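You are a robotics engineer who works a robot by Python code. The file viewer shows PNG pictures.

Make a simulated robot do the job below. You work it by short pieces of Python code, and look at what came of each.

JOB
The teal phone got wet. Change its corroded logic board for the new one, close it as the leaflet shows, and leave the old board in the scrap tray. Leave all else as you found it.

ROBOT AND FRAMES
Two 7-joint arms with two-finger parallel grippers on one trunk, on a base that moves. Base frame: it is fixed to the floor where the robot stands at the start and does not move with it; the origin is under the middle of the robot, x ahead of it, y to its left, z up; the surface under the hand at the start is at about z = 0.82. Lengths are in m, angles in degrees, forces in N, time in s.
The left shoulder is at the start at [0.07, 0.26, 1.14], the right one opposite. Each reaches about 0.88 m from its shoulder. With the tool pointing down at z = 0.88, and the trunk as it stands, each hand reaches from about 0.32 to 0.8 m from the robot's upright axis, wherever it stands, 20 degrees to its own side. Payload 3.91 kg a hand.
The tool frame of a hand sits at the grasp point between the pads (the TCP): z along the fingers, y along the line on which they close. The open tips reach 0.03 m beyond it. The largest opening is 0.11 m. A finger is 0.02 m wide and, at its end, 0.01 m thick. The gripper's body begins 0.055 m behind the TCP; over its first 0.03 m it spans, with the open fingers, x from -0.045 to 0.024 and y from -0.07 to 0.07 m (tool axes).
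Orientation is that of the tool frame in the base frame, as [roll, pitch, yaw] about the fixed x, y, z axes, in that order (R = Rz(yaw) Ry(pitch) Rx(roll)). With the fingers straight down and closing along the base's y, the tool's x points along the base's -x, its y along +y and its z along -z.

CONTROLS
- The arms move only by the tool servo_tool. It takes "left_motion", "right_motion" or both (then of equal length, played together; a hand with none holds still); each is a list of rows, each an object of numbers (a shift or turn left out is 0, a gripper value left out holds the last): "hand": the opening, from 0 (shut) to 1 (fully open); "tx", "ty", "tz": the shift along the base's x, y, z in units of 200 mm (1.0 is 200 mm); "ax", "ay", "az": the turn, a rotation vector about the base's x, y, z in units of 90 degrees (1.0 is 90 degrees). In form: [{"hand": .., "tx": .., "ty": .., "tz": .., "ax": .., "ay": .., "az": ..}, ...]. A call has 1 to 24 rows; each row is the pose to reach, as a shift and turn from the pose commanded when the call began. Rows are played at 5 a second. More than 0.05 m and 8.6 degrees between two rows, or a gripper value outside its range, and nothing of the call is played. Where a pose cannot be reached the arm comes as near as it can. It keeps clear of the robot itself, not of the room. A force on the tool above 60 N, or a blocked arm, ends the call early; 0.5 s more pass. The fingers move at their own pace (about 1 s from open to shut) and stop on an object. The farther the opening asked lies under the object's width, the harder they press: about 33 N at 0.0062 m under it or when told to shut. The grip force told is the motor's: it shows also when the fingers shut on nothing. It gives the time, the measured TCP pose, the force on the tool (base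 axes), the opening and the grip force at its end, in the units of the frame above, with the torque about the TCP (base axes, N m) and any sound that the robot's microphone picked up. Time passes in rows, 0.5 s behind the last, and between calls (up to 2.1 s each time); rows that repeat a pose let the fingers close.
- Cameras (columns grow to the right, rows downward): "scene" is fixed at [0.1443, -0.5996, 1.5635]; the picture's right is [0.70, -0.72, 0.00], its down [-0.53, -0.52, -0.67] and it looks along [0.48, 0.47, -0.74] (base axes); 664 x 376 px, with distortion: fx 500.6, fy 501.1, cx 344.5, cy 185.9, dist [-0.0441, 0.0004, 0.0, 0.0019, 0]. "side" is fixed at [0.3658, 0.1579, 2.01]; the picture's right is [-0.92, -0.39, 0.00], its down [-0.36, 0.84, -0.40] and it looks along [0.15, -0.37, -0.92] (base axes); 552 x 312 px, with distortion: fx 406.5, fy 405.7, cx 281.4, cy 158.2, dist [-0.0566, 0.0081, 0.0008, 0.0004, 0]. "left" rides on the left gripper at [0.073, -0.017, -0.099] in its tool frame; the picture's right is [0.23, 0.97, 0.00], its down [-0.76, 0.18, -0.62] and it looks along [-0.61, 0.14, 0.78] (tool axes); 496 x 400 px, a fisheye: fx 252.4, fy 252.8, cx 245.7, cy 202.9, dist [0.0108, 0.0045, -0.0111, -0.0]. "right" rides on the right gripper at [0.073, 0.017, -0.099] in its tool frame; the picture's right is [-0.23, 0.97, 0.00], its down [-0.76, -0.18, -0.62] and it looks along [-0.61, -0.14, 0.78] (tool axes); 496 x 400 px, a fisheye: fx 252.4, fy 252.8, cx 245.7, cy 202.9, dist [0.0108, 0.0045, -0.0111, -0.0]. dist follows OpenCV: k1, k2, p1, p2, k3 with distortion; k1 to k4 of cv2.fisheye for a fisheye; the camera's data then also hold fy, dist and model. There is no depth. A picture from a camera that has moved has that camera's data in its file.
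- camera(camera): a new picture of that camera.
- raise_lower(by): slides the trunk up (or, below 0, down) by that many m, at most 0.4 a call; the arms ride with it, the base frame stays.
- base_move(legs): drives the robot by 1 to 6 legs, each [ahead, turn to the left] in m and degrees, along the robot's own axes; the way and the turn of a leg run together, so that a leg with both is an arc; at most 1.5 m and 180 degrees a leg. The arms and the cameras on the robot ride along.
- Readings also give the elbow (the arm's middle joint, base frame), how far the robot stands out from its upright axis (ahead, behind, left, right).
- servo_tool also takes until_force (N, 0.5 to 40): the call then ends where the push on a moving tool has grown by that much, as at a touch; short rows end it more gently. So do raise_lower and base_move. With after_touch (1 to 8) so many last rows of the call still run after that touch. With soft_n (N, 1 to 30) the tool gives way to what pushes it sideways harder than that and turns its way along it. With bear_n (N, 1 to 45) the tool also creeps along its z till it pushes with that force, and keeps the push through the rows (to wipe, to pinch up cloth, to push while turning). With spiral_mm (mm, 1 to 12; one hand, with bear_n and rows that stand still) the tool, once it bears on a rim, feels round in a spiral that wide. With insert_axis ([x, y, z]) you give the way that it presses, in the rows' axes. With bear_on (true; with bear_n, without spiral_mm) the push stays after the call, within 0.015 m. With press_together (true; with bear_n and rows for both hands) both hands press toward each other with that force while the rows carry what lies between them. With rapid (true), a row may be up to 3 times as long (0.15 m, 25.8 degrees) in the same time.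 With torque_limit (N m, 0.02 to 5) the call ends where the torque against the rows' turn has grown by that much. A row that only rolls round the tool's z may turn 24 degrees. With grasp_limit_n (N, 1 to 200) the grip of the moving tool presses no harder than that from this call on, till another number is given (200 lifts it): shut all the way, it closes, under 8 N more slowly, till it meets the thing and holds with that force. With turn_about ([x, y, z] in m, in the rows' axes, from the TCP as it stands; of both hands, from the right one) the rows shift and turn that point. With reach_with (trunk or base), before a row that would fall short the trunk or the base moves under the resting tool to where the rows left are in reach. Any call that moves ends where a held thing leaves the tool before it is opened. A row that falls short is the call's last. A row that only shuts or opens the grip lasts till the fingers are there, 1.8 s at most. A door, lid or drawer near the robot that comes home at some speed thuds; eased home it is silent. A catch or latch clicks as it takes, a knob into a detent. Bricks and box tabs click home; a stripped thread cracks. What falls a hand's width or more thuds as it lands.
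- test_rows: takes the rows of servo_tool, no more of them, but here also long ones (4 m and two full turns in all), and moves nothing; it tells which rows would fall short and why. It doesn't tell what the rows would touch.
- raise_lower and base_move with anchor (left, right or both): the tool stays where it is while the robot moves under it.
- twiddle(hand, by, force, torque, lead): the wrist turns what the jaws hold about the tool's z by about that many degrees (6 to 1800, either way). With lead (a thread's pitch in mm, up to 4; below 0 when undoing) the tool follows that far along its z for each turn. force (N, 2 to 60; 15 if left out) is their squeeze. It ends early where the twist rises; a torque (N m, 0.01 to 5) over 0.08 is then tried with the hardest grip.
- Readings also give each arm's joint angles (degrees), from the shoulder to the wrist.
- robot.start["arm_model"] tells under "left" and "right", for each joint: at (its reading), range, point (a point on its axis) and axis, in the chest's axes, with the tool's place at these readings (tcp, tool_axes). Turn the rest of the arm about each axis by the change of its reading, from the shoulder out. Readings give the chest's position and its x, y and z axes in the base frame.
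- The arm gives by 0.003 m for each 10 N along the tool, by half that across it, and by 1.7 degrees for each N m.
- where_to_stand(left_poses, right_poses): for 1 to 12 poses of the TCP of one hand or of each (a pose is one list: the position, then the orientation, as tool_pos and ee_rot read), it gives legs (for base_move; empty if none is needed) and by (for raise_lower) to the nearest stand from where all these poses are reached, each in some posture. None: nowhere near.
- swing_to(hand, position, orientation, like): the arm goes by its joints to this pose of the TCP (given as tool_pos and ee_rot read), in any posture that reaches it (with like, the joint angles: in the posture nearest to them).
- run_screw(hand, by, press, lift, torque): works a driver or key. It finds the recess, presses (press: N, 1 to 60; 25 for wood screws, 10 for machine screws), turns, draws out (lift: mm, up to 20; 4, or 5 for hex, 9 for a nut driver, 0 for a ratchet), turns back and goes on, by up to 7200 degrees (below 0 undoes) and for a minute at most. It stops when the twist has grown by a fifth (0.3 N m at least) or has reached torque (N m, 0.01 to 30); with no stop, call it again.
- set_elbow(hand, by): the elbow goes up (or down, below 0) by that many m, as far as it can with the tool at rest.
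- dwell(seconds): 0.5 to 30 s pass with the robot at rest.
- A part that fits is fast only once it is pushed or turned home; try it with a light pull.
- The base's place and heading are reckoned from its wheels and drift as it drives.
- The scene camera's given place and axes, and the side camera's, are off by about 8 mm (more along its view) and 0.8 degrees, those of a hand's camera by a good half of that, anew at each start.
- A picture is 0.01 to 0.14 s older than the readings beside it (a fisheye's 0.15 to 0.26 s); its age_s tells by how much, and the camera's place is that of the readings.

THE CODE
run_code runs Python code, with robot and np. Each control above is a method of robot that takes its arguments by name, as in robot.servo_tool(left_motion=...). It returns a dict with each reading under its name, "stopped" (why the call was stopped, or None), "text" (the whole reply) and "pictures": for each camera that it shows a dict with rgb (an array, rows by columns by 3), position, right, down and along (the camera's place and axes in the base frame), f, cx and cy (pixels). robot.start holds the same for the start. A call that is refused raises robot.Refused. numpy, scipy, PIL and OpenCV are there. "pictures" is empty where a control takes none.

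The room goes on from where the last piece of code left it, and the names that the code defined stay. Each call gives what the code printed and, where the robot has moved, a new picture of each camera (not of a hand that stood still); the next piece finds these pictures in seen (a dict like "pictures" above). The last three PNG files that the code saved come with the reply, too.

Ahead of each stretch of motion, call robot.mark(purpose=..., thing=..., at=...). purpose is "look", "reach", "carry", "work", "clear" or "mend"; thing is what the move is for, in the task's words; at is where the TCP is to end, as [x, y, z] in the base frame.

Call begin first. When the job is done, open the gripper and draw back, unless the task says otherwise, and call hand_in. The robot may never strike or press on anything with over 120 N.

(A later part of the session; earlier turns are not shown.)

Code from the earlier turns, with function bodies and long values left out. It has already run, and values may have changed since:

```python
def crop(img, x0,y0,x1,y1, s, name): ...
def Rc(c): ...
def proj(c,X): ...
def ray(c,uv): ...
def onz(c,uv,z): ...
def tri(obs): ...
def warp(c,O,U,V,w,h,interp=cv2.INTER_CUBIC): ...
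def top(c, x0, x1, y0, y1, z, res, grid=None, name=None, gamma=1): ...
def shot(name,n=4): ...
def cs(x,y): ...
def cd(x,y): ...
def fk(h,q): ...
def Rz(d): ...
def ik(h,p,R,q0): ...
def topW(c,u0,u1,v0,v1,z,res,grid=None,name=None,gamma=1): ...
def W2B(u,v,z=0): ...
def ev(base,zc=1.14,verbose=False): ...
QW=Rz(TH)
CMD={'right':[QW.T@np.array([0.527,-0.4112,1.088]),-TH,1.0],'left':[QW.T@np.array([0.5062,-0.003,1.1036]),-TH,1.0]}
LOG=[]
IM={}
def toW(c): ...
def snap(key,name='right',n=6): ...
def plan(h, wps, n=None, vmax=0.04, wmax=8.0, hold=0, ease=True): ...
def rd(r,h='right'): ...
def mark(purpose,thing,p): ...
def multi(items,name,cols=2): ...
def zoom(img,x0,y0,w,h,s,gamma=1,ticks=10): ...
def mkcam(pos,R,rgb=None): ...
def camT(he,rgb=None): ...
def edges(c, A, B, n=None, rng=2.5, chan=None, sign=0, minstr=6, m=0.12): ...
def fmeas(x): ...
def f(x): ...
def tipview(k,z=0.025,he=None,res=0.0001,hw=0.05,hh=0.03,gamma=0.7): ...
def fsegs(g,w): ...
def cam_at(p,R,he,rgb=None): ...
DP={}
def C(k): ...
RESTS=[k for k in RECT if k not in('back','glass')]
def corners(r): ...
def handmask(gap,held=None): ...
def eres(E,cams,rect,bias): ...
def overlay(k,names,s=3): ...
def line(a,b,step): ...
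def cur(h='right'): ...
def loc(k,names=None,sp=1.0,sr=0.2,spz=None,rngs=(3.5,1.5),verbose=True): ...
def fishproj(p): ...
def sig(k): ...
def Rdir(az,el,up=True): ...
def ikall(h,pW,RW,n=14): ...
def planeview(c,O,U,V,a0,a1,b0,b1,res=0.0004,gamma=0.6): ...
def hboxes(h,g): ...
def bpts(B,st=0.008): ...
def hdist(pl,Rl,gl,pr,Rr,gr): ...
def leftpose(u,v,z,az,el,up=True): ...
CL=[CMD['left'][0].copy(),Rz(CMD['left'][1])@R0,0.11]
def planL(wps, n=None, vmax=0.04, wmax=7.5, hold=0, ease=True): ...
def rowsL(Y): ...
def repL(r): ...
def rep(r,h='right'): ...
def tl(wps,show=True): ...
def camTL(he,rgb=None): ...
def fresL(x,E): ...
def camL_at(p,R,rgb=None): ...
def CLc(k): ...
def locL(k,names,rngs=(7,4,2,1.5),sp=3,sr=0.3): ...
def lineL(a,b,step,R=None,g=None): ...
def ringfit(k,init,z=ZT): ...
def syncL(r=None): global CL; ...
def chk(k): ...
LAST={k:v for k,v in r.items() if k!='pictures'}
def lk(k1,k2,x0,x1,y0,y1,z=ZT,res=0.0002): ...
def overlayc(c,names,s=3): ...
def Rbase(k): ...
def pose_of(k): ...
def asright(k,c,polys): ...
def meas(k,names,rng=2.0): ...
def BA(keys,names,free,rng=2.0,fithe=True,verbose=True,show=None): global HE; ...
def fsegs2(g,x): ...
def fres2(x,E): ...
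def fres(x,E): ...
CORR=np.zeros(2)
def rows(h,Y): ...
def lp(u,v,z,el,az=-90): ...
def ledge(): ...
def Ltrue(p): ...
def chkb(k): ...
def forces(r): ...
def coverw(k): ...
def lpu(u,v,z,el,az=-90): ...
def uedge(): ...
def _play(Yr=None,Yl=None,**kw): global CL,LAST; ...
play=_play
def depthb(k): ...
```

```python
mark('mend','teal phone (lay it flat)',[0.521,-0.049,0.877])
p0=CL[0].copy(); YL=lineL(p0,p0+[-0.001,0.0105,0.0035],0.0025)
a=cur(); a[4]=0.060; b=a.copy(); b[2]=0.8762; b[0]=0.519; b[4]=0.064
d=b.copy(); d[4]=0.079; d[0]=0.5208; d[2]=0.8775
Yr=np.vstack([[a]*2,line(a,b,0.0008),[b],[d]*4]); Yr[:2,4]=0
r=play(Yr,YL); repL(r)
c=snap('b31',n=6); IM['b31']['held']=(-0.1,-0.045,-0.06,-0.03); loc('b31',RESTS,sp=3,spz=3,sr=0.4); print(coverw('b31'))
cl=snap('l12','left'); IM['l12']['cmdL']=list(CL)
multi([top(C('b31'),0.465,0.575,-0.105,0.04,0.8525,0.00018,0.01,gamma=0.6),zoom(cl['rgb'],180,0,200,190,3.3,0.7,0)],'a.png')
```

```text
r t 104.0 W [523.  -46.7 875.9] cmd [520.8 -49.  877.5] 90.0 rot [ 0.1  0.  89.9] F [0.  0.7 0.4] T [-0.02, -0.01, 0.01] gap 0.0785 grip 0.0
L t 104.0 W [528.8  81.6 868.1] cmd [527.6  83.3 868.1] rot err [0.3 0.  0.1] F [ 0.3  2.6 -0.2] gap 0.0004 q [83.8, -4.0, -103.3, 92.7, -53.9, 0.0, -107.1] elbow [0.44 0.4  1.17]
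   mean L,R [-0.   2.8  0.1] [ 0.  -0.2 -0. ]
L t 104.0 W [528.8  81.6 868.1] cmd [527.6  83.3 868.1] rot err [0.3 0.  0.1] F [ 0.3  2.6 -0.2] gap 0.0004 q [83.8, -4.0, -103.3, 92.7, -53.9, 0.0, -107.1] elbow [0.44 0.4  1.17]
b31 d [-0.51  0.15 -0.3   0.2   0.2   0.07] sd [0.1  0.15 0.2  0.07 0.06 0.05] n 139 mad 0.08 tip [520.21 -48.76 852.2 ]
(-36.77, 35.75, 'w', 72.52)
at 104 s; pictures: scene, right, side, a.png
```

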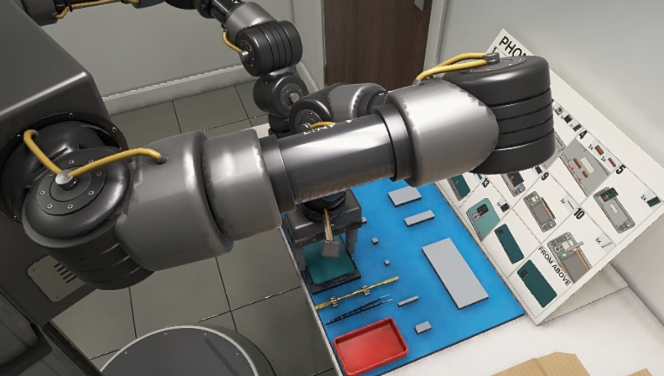

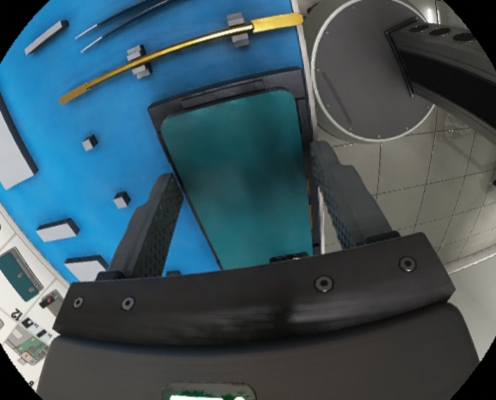

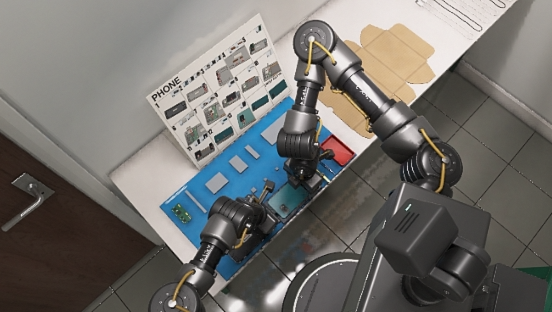

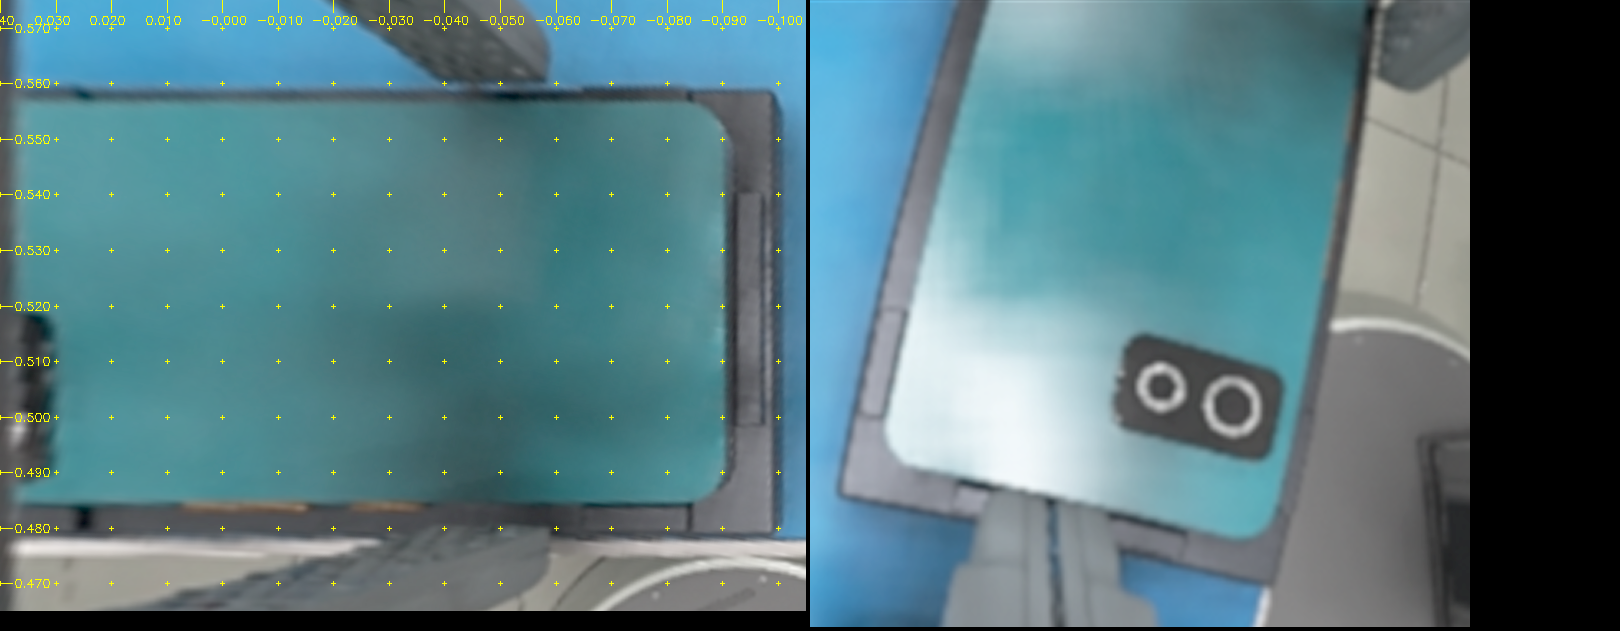

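```python
y=cur(); y[4]=0; y[0]+=0.0002
mark('work','back cover of the teal phone',y+[0,0,0.01,0,0])
r=play(np.array([y]*6),grasp_limit_n=12)
def st(k):
    c=snap(k,n=4); IM[k]['held']=(-0.1,-0.045,-0.06,-0.03); a=loc(k,RESTS,spz=4,sp=2,sr=0.4,verbose=False); w=coverw(k); print('  ',k,'tip',(a*1000).round(2),DP[k][3:].round(2),'depth',round((w[3]-71.85)/72*123.7,2))
st('b32')
```

```text
r t 106.2 W [523.6 -47.  875.7] cmd [521.  -49.  877.5] 90.0 rot [ 0.   0.  89.9] F [-0.  -0.2 -0.3] T [-0.01, 0.02, -0.03] gap 0.0713 grip 9.9
   mean L,R [-0.   3.3  0.3] [-0.1 -0.2  0.5]
   b32 tip [520.21 -47.62 852.35] [0.12 0.09 0.07] depth 0.82
at 106 s; pictures: scene, right, side
```

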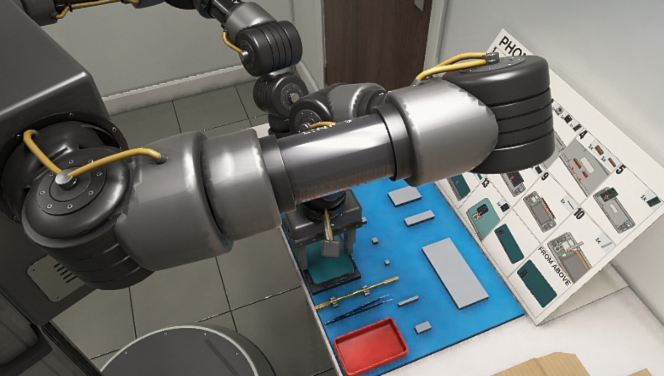

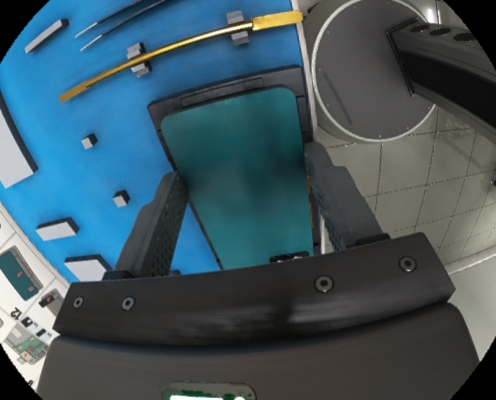

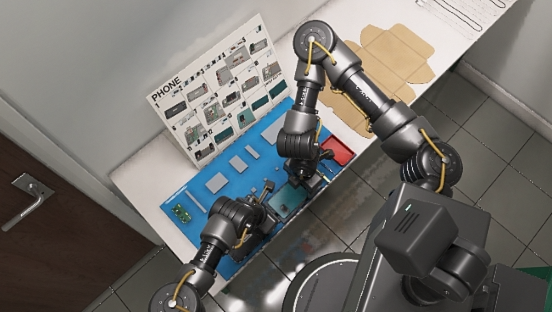

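```python
for i in range(33,38):
    y=cur(); y[2]-=0.0012
    r=play(np.array([y]*3))
    if r['stopped']: break
    st('b%d'%i)
    if 'click' in r['text'] or forces(r)[1][2]>12: break
```

```text
r t 106.9 W [523.6 -46.8 875.6] cmd [521.  -49.  876.3] 90.0 rot [ 0.   0.  89.9] F [-0.1 -0.1  3.4] T [-0.04, 0.01, -0.03] gap 0.0713 grip 9.6
   mean L,R [0.1 2.5 0.1] [-0.7 -0.7  2.9]
   b33 tip [520.21 -47.44 852.32] [0.13 0.09 0.09] depth 0.93
r t 107.6 W [523.5 -46.8 875.6] cmd [521.  -49.  875.1] 90.0 rot [ 0.   0.  89.9] F [ 3.  -1.   6.6] T [0.02, 0.04, -0.02] gap 0.0713 grip 9.8
   mean L,R [-0.1  2.7  0.4] [ 2.9 -1.   6.3]
   b34 tip [520.13 -47.35 852.26] [0.17 0.03 0.04] depth 0.93
r t 108.3 W [523.5 -46.8 875.5] cmd [521.  -49.  873.9] 90.0 rot [ 0.  -0.1 89.9] F [0.8 0.2 8.9] T [0.02, 0.01, -0.01] gap 0.0713 grip 9.5
   mean L,R [ 0.2  3.  -0.2] [1.6 0.1 8.3]
   b35 tip [520.12 -47.34 852.29] [0.21 0.05 0.07] depth 1.03
r t 109.0 W [523.5 -46.8 875.5] cmd [521.  -49.  872.7] 90.0 rot [ 0.  -0.1 89.9] F [ 1.1  0.5 11.6] T [0.01, 0.04, 0.0] gap 0.0713 grip 9.2
   mean L,R [0.1 2.7 0.2] [ 1.5 -0.1 11.6]
   b36 tip [520.04 -47.31 852.17] [0.19 0.02 0.07] depth 0.93
r t 109.7 W [523.5 -46.8 875.4] cmd [521.  -49.  871.5] 90.0 rot [ 0.  -0.1 89.9] F [ 1.2 -1.4 14.4] T [-0.03, 0.08, 0.02] gap 0.0713 grip 9.8
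   mean L,R [0.5 2.6 0.2] [ 1.7 -0.9 14.7]
   b37 tip [520.06 -47.28 852.12] [0.19 0.01 0.07] depth 0.93
at 110 s; pictures: scene, side
```

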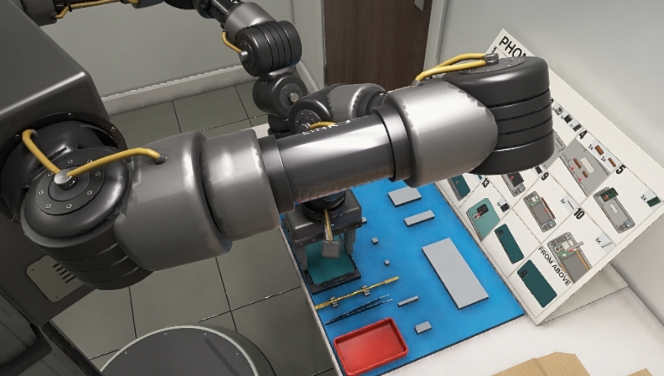

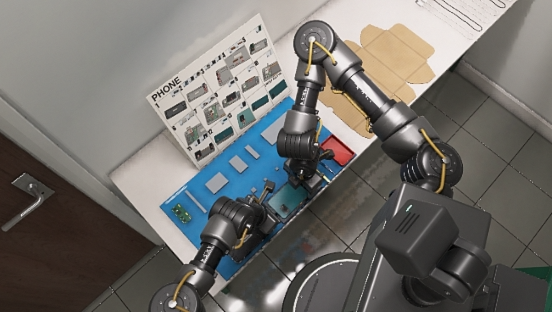

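```python
a=cur(); b=a.copy(); b[2]-=0.005
r=play(np.vstack([[a]*3,line(a,b,0.0013),[b]*2]),grasp_limit_n=20); st('b38')
if not r['stopped'] and r['right_finger_gap']>0.069:
    a=cur(); b=a.copy(); b[2]=0.8775
    r=play(np.vstack([line(a,b,0.003),[b]*2])); st('b39')
```

```text
r t 111.6 W [522.4 -47.2 876.1] cmd [521.  -49.  866.5] 90.0 rot [ 0.  -0.1 89.9] F [ 3.  -1.7 29.2] T [-0.02, 0.15, -0.01] gap 0.0709 grip 18.4
   mean L,R [0.1 2.9 0.4] [ 2.8 -1.8 28.7]
   b38 tip [521.01 -49.88 842.67] [-0.04 -0.03 -0.08] depth 1.0
r t 113.3 W [523.1 -48.3 877.8] cmd [521.  -49.  877.5] 90.0 rot [ 0.1  0.  89.9] F [0.1 0.5 0.5] T [-0.04, 0.0, 0.0] gap 0.0481 grip 0.2
   mean L,R [-0.2  3.6  0.7] [-0.6 -0.1  1.1]
   > stopped in row 6 (right hand): the held thing left the tool; the commanded pose is now the measured one
STOPPED
   b39 tip [519.42 -48.3  853.56] [0.16 0.13 0.03] depth -0.31
at 114 s; pictures: scene, right, side
```

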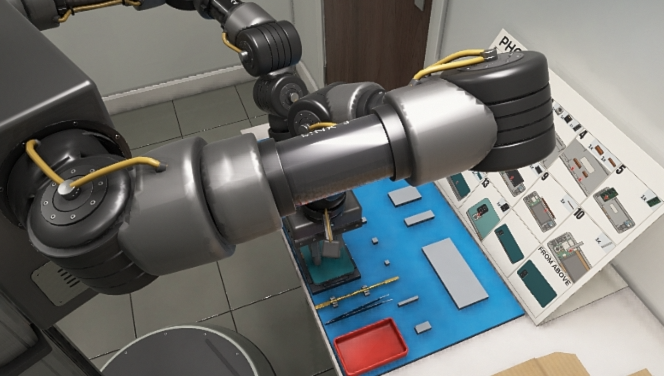

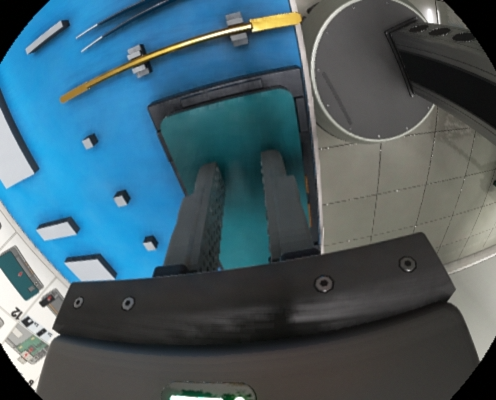

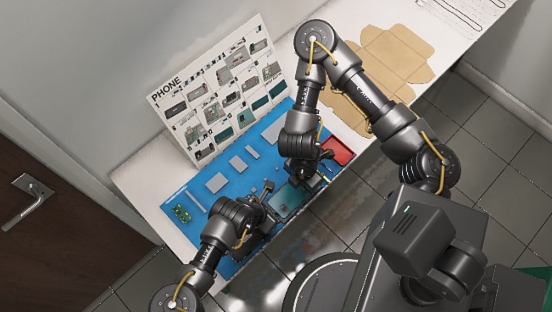

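```python
syncL()
a=top(C('r2'),0.475,0.57,0.08,0.19,0.841,0.00014,0.01,gamma=0.45)
b=top(C('r1'),0.475,0.57,0.08,0.25,0.841,0.00021,0.01,gamma=0.45)
multi([a,b],'a.png')
multi([zoom(IM['b8']['rgb'],150,65,160,70,9,0.45,0),zoom(IM['r2']['rgb'],200,190,100,50,14,0.45,0)],'b.png',1)
```

```text
at 114 s; pictures: a.png, b.png
```

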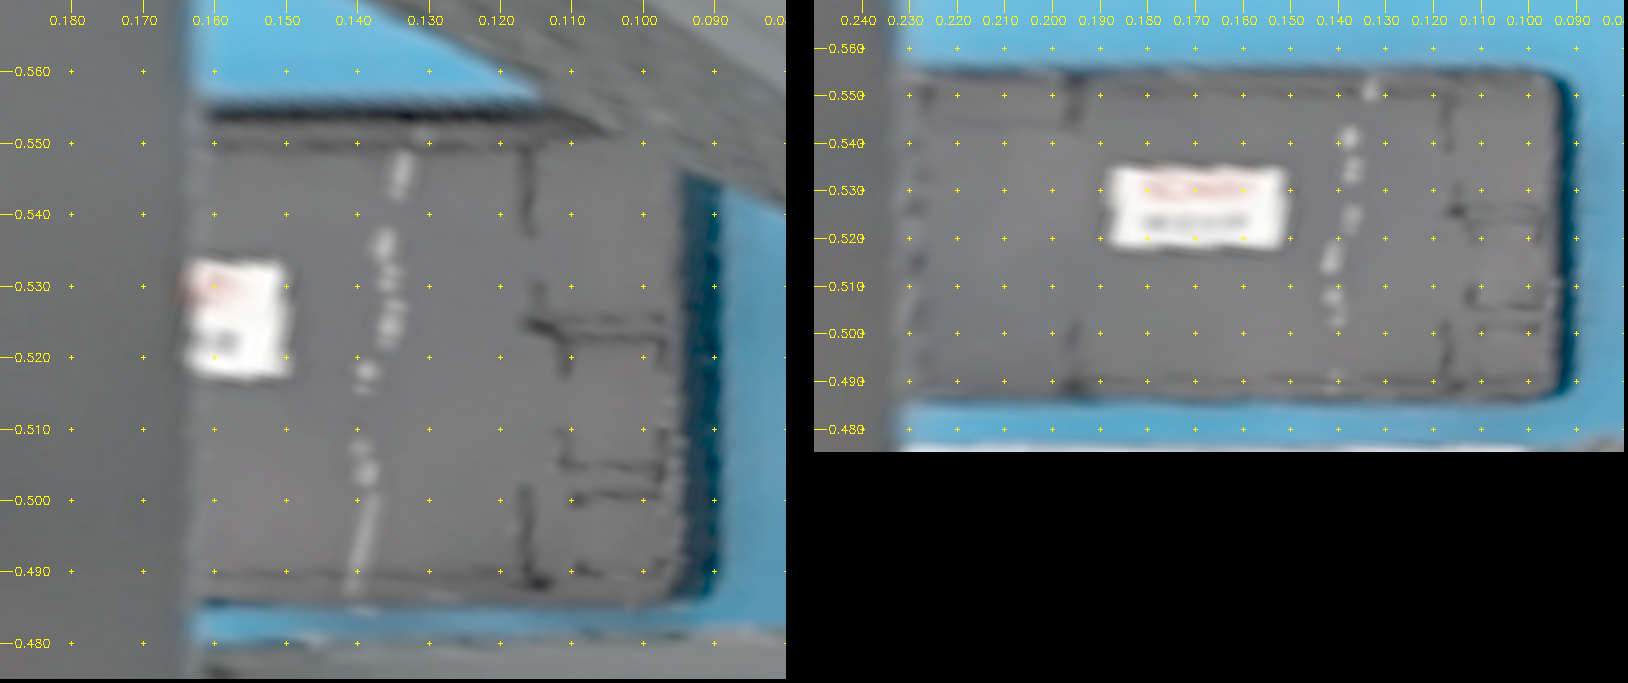

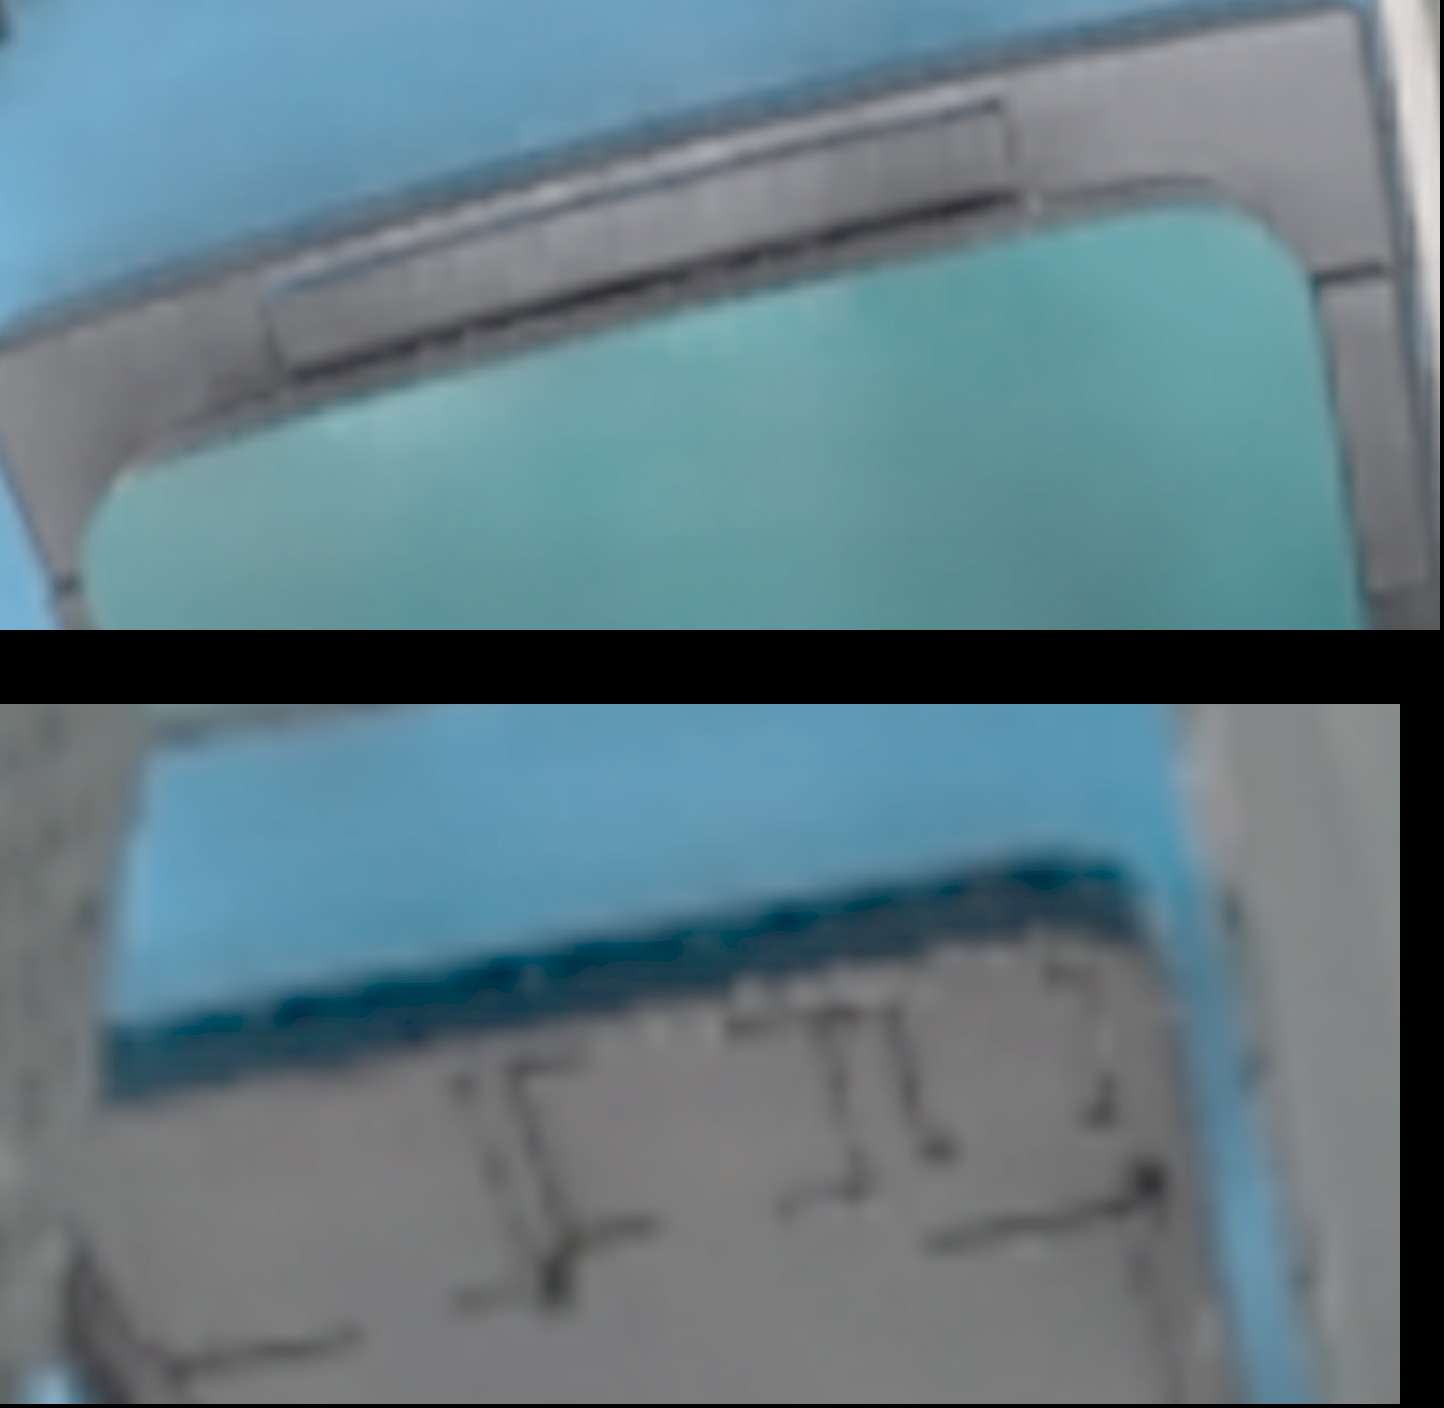

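```python
CMD['right']=[np.array([0.5197,-0.0485,0.8786]),90,0.048/0.11]
import inspect
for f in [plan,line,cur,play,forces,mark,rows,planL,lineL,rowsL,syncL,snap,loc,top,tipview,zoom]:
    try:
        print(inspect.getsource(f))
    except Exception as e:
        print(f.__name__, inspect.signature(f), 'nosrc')
from PIL import Image
ps=[robot.camera(camera=c)['pictures'][c] for c in ['scene','side','right','left']]
for c,p in zip(['scene','right','left'],[ps[0],ps[2],ps[3]]):
    Image.fromarray(p['rgb']).resize((p['rgb'].shape[1]*2,p['rgb'].shape[0]*2),Image.LANCZOS).save(f'v_{c}.png')
```

```text
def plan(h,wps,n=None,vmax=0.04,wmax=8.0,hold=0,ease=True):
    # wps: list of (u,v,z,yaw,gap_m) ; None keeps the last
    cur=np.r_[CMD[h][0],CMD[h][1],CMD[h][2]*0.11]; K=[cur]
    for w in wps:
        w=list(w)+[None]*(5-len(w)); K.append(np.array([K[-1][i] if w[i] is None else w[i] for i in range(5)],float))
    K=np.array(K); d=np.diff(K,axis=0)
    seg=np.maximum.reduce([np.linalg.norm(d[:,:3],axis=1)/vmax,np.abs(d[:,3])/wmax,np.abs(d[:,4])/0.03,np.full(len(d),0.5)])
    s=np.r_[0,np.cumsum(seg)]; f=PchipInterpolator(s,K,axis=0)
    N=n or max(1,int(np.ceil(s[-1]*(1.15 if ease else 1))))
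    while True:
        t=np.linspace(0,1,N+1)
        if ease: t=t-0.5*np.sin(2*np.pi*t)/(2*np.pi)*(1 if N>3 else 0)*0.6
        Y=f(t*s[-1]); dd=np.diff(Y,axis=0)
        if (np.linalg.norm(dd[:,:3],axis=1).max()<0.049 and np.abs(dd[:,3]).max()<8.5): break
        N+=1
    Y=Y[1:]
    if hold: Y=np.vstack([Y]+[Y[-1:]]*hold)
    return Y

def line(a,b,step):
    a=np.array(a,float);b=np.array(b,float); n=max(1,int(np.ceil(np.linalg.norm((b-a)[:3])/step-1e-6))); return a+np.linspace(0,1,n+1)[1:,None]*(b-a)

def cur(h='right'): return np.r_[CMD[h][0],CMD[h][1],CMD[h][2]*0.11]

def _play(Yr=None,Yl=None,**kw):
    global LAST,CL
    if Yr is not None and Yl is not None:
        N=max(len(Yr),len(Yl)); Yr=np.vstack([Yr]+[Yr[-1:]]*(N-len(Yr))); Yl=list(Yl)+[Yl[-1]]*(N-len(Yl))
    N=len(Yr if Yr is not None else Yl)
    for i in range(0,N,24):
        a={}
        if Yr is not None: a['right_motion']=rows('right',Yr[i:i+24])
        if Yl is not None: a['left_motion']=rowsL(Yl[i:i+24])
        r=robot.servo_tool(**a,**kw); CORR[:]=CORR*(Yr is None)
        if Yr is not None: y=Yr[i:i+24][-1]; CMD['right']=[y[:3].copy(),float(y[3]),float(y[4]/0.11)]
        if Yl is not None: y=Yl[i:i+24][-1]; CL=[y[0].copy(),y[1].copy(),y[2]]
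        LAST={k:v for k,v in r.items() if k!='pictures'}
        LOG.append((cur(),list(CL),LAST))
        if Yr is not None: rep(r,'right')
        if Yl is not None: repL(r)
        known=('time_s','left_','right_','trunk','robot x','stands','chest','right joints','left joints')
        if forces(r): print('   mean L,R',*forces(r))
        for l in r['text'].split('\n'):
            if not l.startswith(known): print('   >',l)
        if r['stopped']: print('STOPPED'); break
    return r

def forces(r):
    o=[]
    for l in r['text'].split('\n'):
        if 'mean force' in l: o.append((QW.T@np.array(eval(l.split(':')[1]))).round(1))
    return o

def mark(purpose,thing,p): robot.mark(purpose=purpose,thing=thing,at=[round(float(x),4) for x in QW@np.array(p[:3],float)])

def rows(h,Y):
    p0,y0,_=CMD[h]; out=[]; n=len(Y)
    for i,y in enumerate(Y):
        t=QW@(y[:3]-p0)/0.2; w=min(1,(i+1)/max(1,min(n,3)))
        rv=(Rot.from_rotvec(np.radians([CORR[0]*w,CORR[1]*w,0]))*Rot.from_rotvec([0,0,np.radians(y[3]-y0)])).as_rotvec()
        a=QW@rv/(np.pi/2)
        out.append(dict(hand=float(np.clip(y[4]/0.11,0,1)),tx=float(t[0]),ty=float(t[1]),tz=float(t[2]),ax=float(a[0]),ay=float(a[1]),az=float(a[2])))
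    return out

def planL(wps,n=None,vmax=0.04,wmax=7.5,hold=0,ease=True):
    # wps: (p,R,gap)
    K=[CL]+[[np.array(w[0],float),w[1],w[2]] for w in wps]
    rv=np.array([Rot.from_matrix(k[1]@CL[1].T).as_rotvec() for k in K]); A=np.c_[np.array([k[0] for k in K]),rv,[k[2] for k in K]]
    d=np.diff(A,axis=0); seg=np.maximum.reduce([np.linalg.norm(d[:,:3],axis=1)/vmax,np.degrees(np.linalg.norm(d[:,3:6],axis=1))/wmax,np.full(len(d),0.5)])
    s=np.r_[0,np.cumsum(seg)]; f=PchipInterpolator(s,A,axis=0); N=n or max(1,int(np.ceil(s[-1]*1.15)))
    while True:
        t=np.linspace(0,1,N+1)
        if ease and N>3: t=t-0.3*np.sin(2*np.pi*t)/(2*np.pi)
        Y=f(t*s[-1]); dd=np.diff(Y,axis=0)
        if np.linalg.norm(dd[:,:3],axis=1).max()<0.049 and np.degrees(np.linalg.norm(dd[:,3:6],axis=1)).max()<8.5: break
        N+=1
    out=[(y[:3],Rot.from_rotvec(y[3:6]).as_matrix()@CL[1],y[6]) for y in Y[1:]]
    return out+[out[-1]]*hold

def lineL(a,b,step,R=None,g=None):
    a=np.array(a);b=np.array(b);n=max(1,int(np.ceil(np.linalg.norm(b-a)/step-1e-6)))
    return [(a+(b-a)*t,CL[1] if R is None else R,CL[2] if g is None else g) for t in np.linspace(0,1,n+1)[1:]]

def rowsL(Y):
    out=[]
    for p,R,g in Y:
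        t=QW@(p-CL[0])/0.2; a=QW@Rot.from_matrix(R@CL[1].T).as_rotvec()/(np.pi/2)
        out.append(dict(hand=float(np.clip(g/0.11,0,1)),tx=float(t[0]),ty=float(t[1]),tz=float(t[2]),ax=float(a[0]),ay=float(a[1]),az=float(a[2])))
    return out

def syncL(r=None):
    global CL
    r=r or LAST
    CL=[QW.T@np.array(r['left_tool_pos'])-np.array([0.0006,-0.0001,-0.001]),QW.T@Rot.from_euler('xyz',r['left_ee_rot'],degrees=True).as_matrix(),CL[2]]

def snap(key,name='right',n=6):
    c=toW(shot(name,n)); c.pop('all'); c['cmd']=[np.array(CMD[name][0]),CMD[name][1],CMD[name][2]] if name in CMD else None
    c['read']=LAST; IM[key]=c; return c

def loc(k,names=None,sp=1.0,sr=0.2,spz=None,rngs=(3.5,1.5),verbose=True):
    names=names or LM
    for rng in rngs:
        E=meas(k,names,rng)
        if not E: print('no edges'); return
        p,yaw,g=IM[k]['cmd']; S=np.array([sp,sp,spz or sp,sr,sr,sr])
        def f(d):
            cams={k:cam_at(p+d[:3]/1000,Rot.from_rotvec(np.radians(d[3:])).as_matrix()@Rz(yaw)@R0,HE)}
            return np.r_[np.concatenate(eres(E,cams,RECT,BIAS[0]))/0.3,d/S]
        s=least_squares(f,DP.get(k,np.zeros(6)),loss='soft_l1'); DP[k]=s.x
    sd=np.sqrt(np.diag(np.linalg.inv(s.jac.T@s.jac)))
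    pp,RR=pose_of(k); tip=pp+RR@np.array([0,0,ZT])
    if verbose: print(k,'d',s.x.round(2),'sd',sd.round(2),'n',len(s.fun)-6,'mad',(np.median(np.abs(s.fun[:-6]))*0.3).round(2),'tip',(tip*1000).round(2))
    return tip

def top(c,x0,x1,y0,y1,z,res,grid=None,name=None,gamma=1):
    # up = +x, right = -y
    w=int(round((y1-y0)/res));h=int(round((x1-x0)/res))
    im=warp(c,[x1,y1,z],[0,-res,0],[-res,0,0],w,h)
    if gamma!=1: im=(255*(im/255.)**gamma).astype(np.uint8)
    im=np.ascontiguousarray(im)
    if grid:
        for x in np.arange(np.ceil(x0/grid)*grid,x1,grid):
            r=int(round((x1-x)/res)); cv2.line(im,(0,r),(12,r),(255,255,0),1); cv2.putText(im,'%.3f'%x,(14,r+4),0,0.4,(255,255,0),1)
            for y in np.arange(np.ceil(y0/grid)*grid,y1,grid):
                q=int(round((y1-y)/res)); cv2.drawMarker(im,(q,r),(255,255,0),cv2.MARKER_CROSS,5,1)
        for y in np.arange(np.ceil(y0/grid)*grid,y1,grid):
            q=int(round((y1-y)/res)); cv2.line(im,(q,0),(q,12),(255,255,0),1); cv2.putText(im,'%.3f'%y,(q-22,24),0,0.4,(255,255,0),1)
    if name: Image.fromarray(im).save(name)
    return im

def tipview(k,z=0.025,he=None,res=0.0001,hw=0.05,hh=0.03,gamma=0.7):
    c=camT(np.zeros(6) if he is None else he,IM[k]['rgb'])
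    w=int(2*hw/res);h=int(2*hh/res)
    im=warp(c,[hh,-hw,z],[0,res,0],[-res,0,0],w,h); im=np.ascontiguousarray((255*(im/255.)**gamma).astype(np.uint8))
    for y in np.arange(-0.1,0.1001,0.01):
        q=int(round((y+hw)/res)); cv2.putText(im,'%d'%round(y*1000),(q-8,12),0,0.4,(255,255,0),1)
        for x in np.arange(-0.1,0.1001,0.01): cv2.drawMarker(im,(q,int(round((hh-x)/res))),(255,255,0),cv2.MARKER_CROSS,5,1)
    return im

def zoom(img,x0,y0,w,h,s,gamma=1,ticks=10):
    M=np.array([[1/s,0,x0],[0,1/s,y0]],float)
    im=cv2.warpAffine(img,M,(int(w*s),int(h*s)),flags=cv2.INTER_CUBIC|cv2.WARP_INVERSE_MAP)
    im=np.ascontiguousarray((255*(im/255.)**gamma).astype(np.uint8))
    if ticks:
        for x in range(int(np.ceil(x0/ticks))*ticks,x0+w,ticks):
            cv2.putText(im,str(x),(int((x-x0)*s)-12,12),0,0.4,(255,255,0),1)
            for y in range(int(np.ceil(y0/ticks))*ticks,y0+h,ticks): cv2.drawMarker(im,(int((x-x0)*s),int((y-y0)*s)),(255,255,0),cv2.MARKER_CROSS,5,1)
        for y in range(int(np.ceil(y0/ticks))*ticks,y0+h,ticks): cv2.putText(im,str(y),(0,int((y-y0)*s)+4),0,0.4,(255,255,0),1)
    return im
at 115 s; pictures: v_scene.png, v_right.png, v_left.png
```

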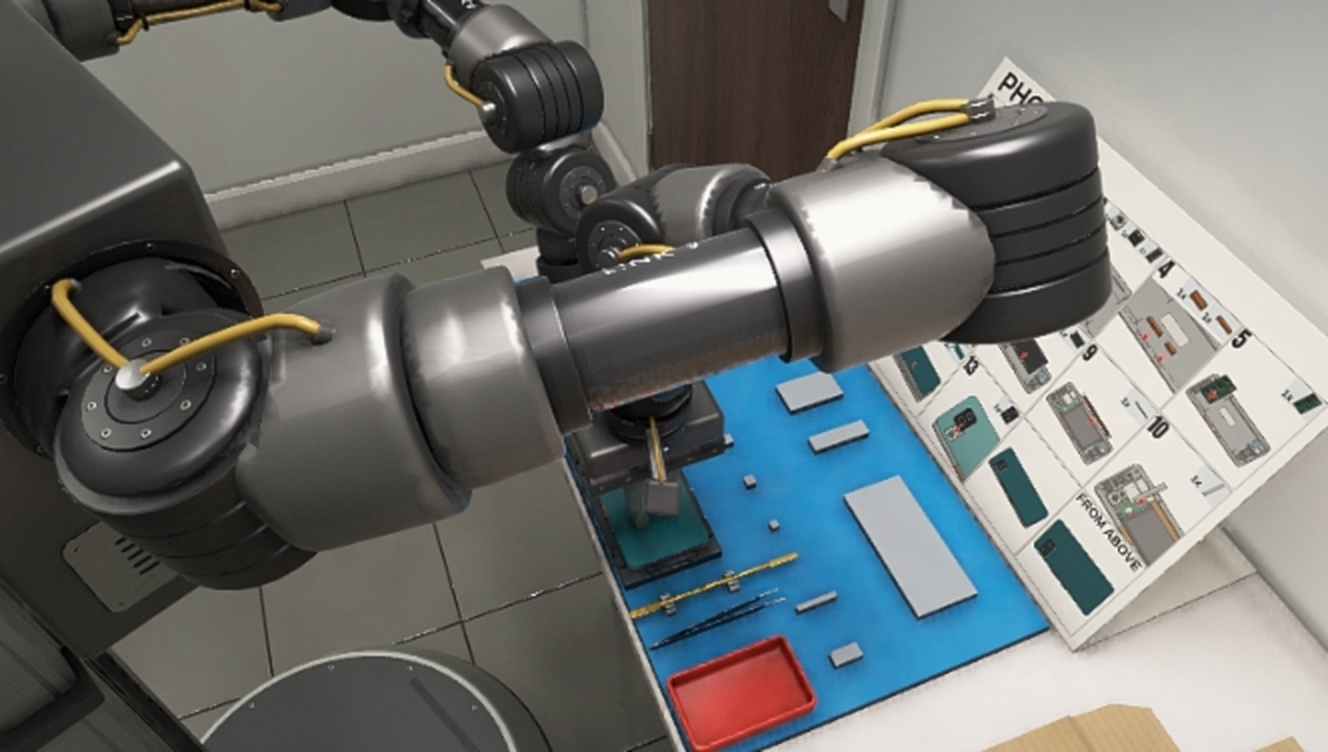

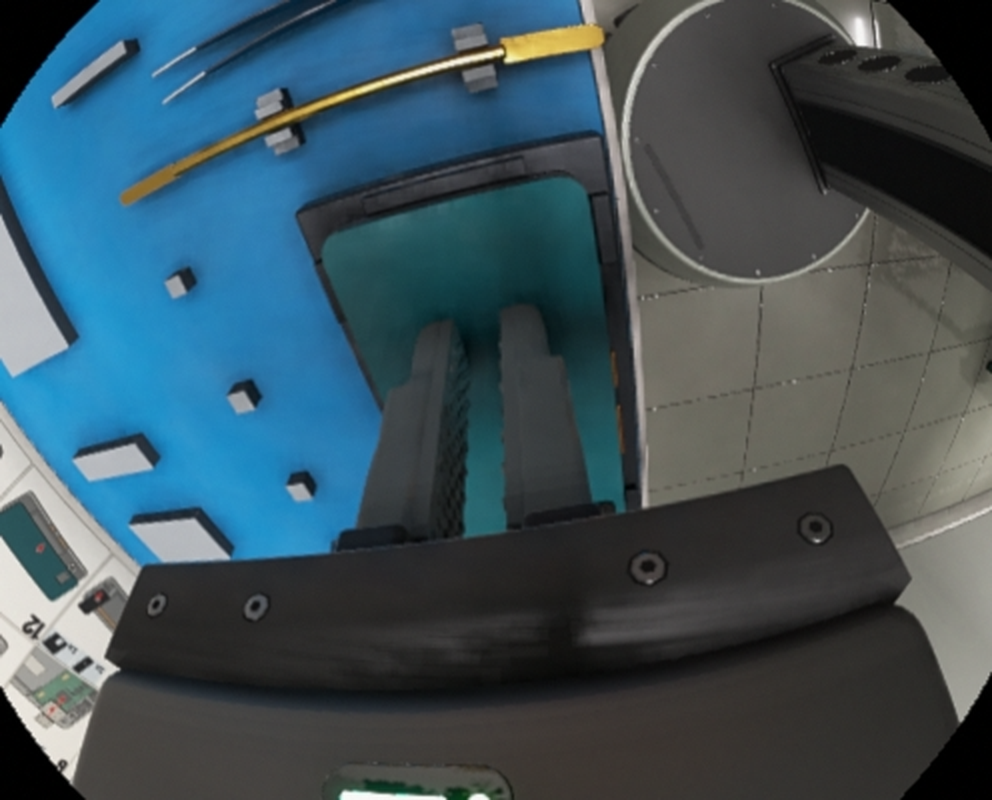

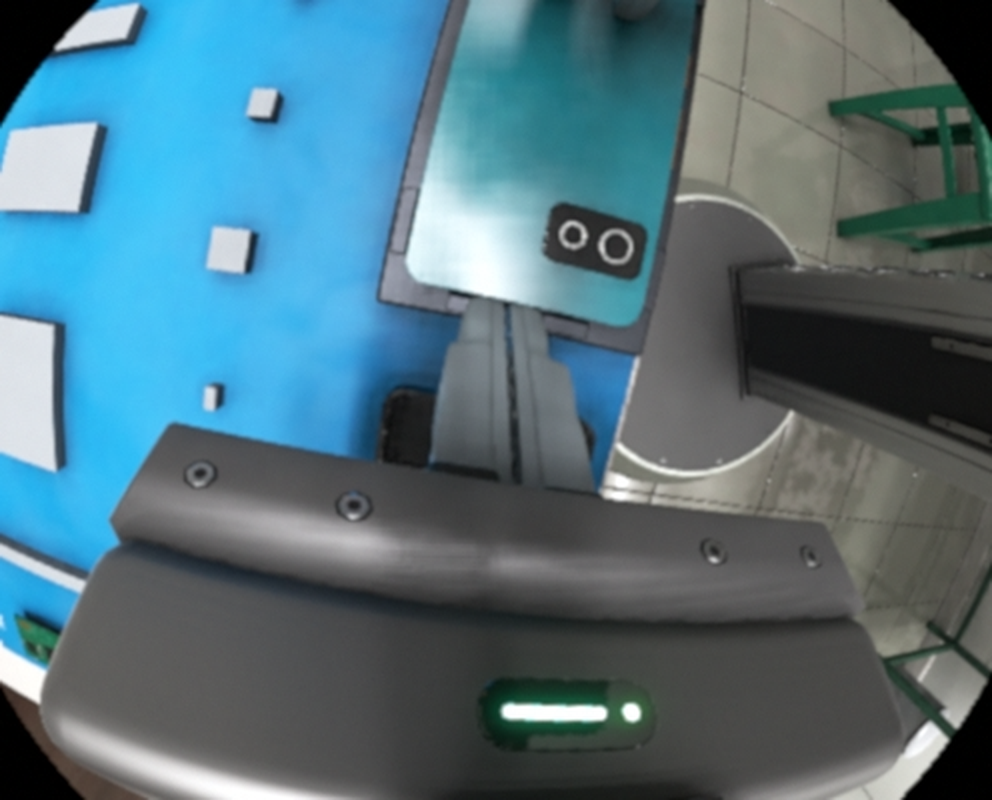

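```python
print(LAST['text'])
print(len(LOG))
for i,(c,cl,L) in enumerate(LOG):
    p=QW.T@np.array(L['right_tool_pos'])*1000
    f=forces(L)
    fr=QW.T@np.array(L['right_force']) if 'right_force' in L else None
    if i==0: print(L.keys())
    print(i,'t%.1f'%L['time_s'],'cmd',(c[:3]*1000).round(1),int(c[3]),'g%.1f'%(c[4]*1000),'|',p.round(1),[ (k,L[k]) for k in L if k.startswith('right_') and ('grip' in k or 'open' in k)], None if fr is None else fr.round(1), f[-1] if f else '', (L['stopped'] or '')[:25])
```

```text
time_s: 113.3
left_tool_pos: [0.521, -0.1274, 0.8687]
left_ee_rot: [-179.9, -24.5, -112.5]
left_wrist_force: [0.8, 2.5, 0.4]
left_mean force: [1.21, 3.4, 0.67]
left_ft_torque: [0.03, -0.03, -0.02]
left_finger_gap: 0.0005
left_gripper_force: 0.0
left_joint angles: [84.7, -3.8, -102.5, 93.6, -54.4, 0.6, -106.2]
left_elbow: [0.5618, 0.2034, 1.1641]
right_tool_pos: [0.4639, -0.2464, 0.8778]
right_ee_rot: [179.9, 0.0, -112.8]
right_wrist_force: [0.3, 0.4, 0.5]
right_mean force: [-0.61, 0.11, 1.07]
right_ft_torque: [-0.04, 0.0, 0.0]
right_finger_gap: 0.0481
right_gripper_force: 0.2
right_joint angles: [101.7, 33.1, -125.9, 140.3, -62.8, -15.3, 123.2]
right_elbow: [0.5189, -0.4456, 1.2528]
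right joints allow a turn about the tool's z of: [50.0, -290.0]
trunk travel left (down, up): [-0.714, 0.226]
robot x, y, heading: [0.1216, -0.0024, 0.1]
stands out: [0.503, 0.284, 0.323, 0.524]
chest position: [0.1204, -0.0003, 1.2031]
chest axes: [[1.0, -0.0003, -0.0002], [0.0003, 1.0, 0.0001], [0.0002, -0.0001, 1.0]]
stopped in row 6 (right hand): the held thing left the tool; the commanded pose is now the measured one
60
Traceback (most recent call last):
  File "code81", line 4, in <module>
    p=QW.T@np.array(L['right_tool_pos'])*1000
                    ~^^^^^^^^^^^^^^^^^^
KeyError: 'right_tool_pos'
at 115 s; pictures: none, as the robot has not moved
```

```python
for i,(c,cl,L) in enumerate(LOG):
    if 'right_tool_pos' not in L: print(i,'left only',L['time_s']); continue
    p=QW.T@np.array(L['right_tool_pos'])*1000
    fr=QW.T@np.array(L.get('right_mean force',L['right_wrist_force']))
    fl=QW.T@np.array(L.get('left_mean force',L.get('left_wrist_force',[0,0,0])))
    print(i,'t%.1f'%L['time_s'],'cmd',(c[:3]*1000).round(1),int(c[3]),'g%.1f'%(c[4]*1000),'|',p.round(1),'gap%.1f'%(L['right_finger_gap']*1000),'G',L['right_gripper_force'],'F',fr.round(1),'m' if 'right_mean force' in L else '','FL',fl.round(1),(L['stopped'] or '')[:25])
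print(list(IM.keys()))
```

```text
Traceback (most recent call last):
  File "code82", line 2, in <module>
    if 'right_tool_pos' not in L: print(i,'left only',L['time_s']); continue
                                                      ~^^^^^^^^^^
KeyError: 'time_s'
at 115 s; pictures: none, as the robot has not moved
```

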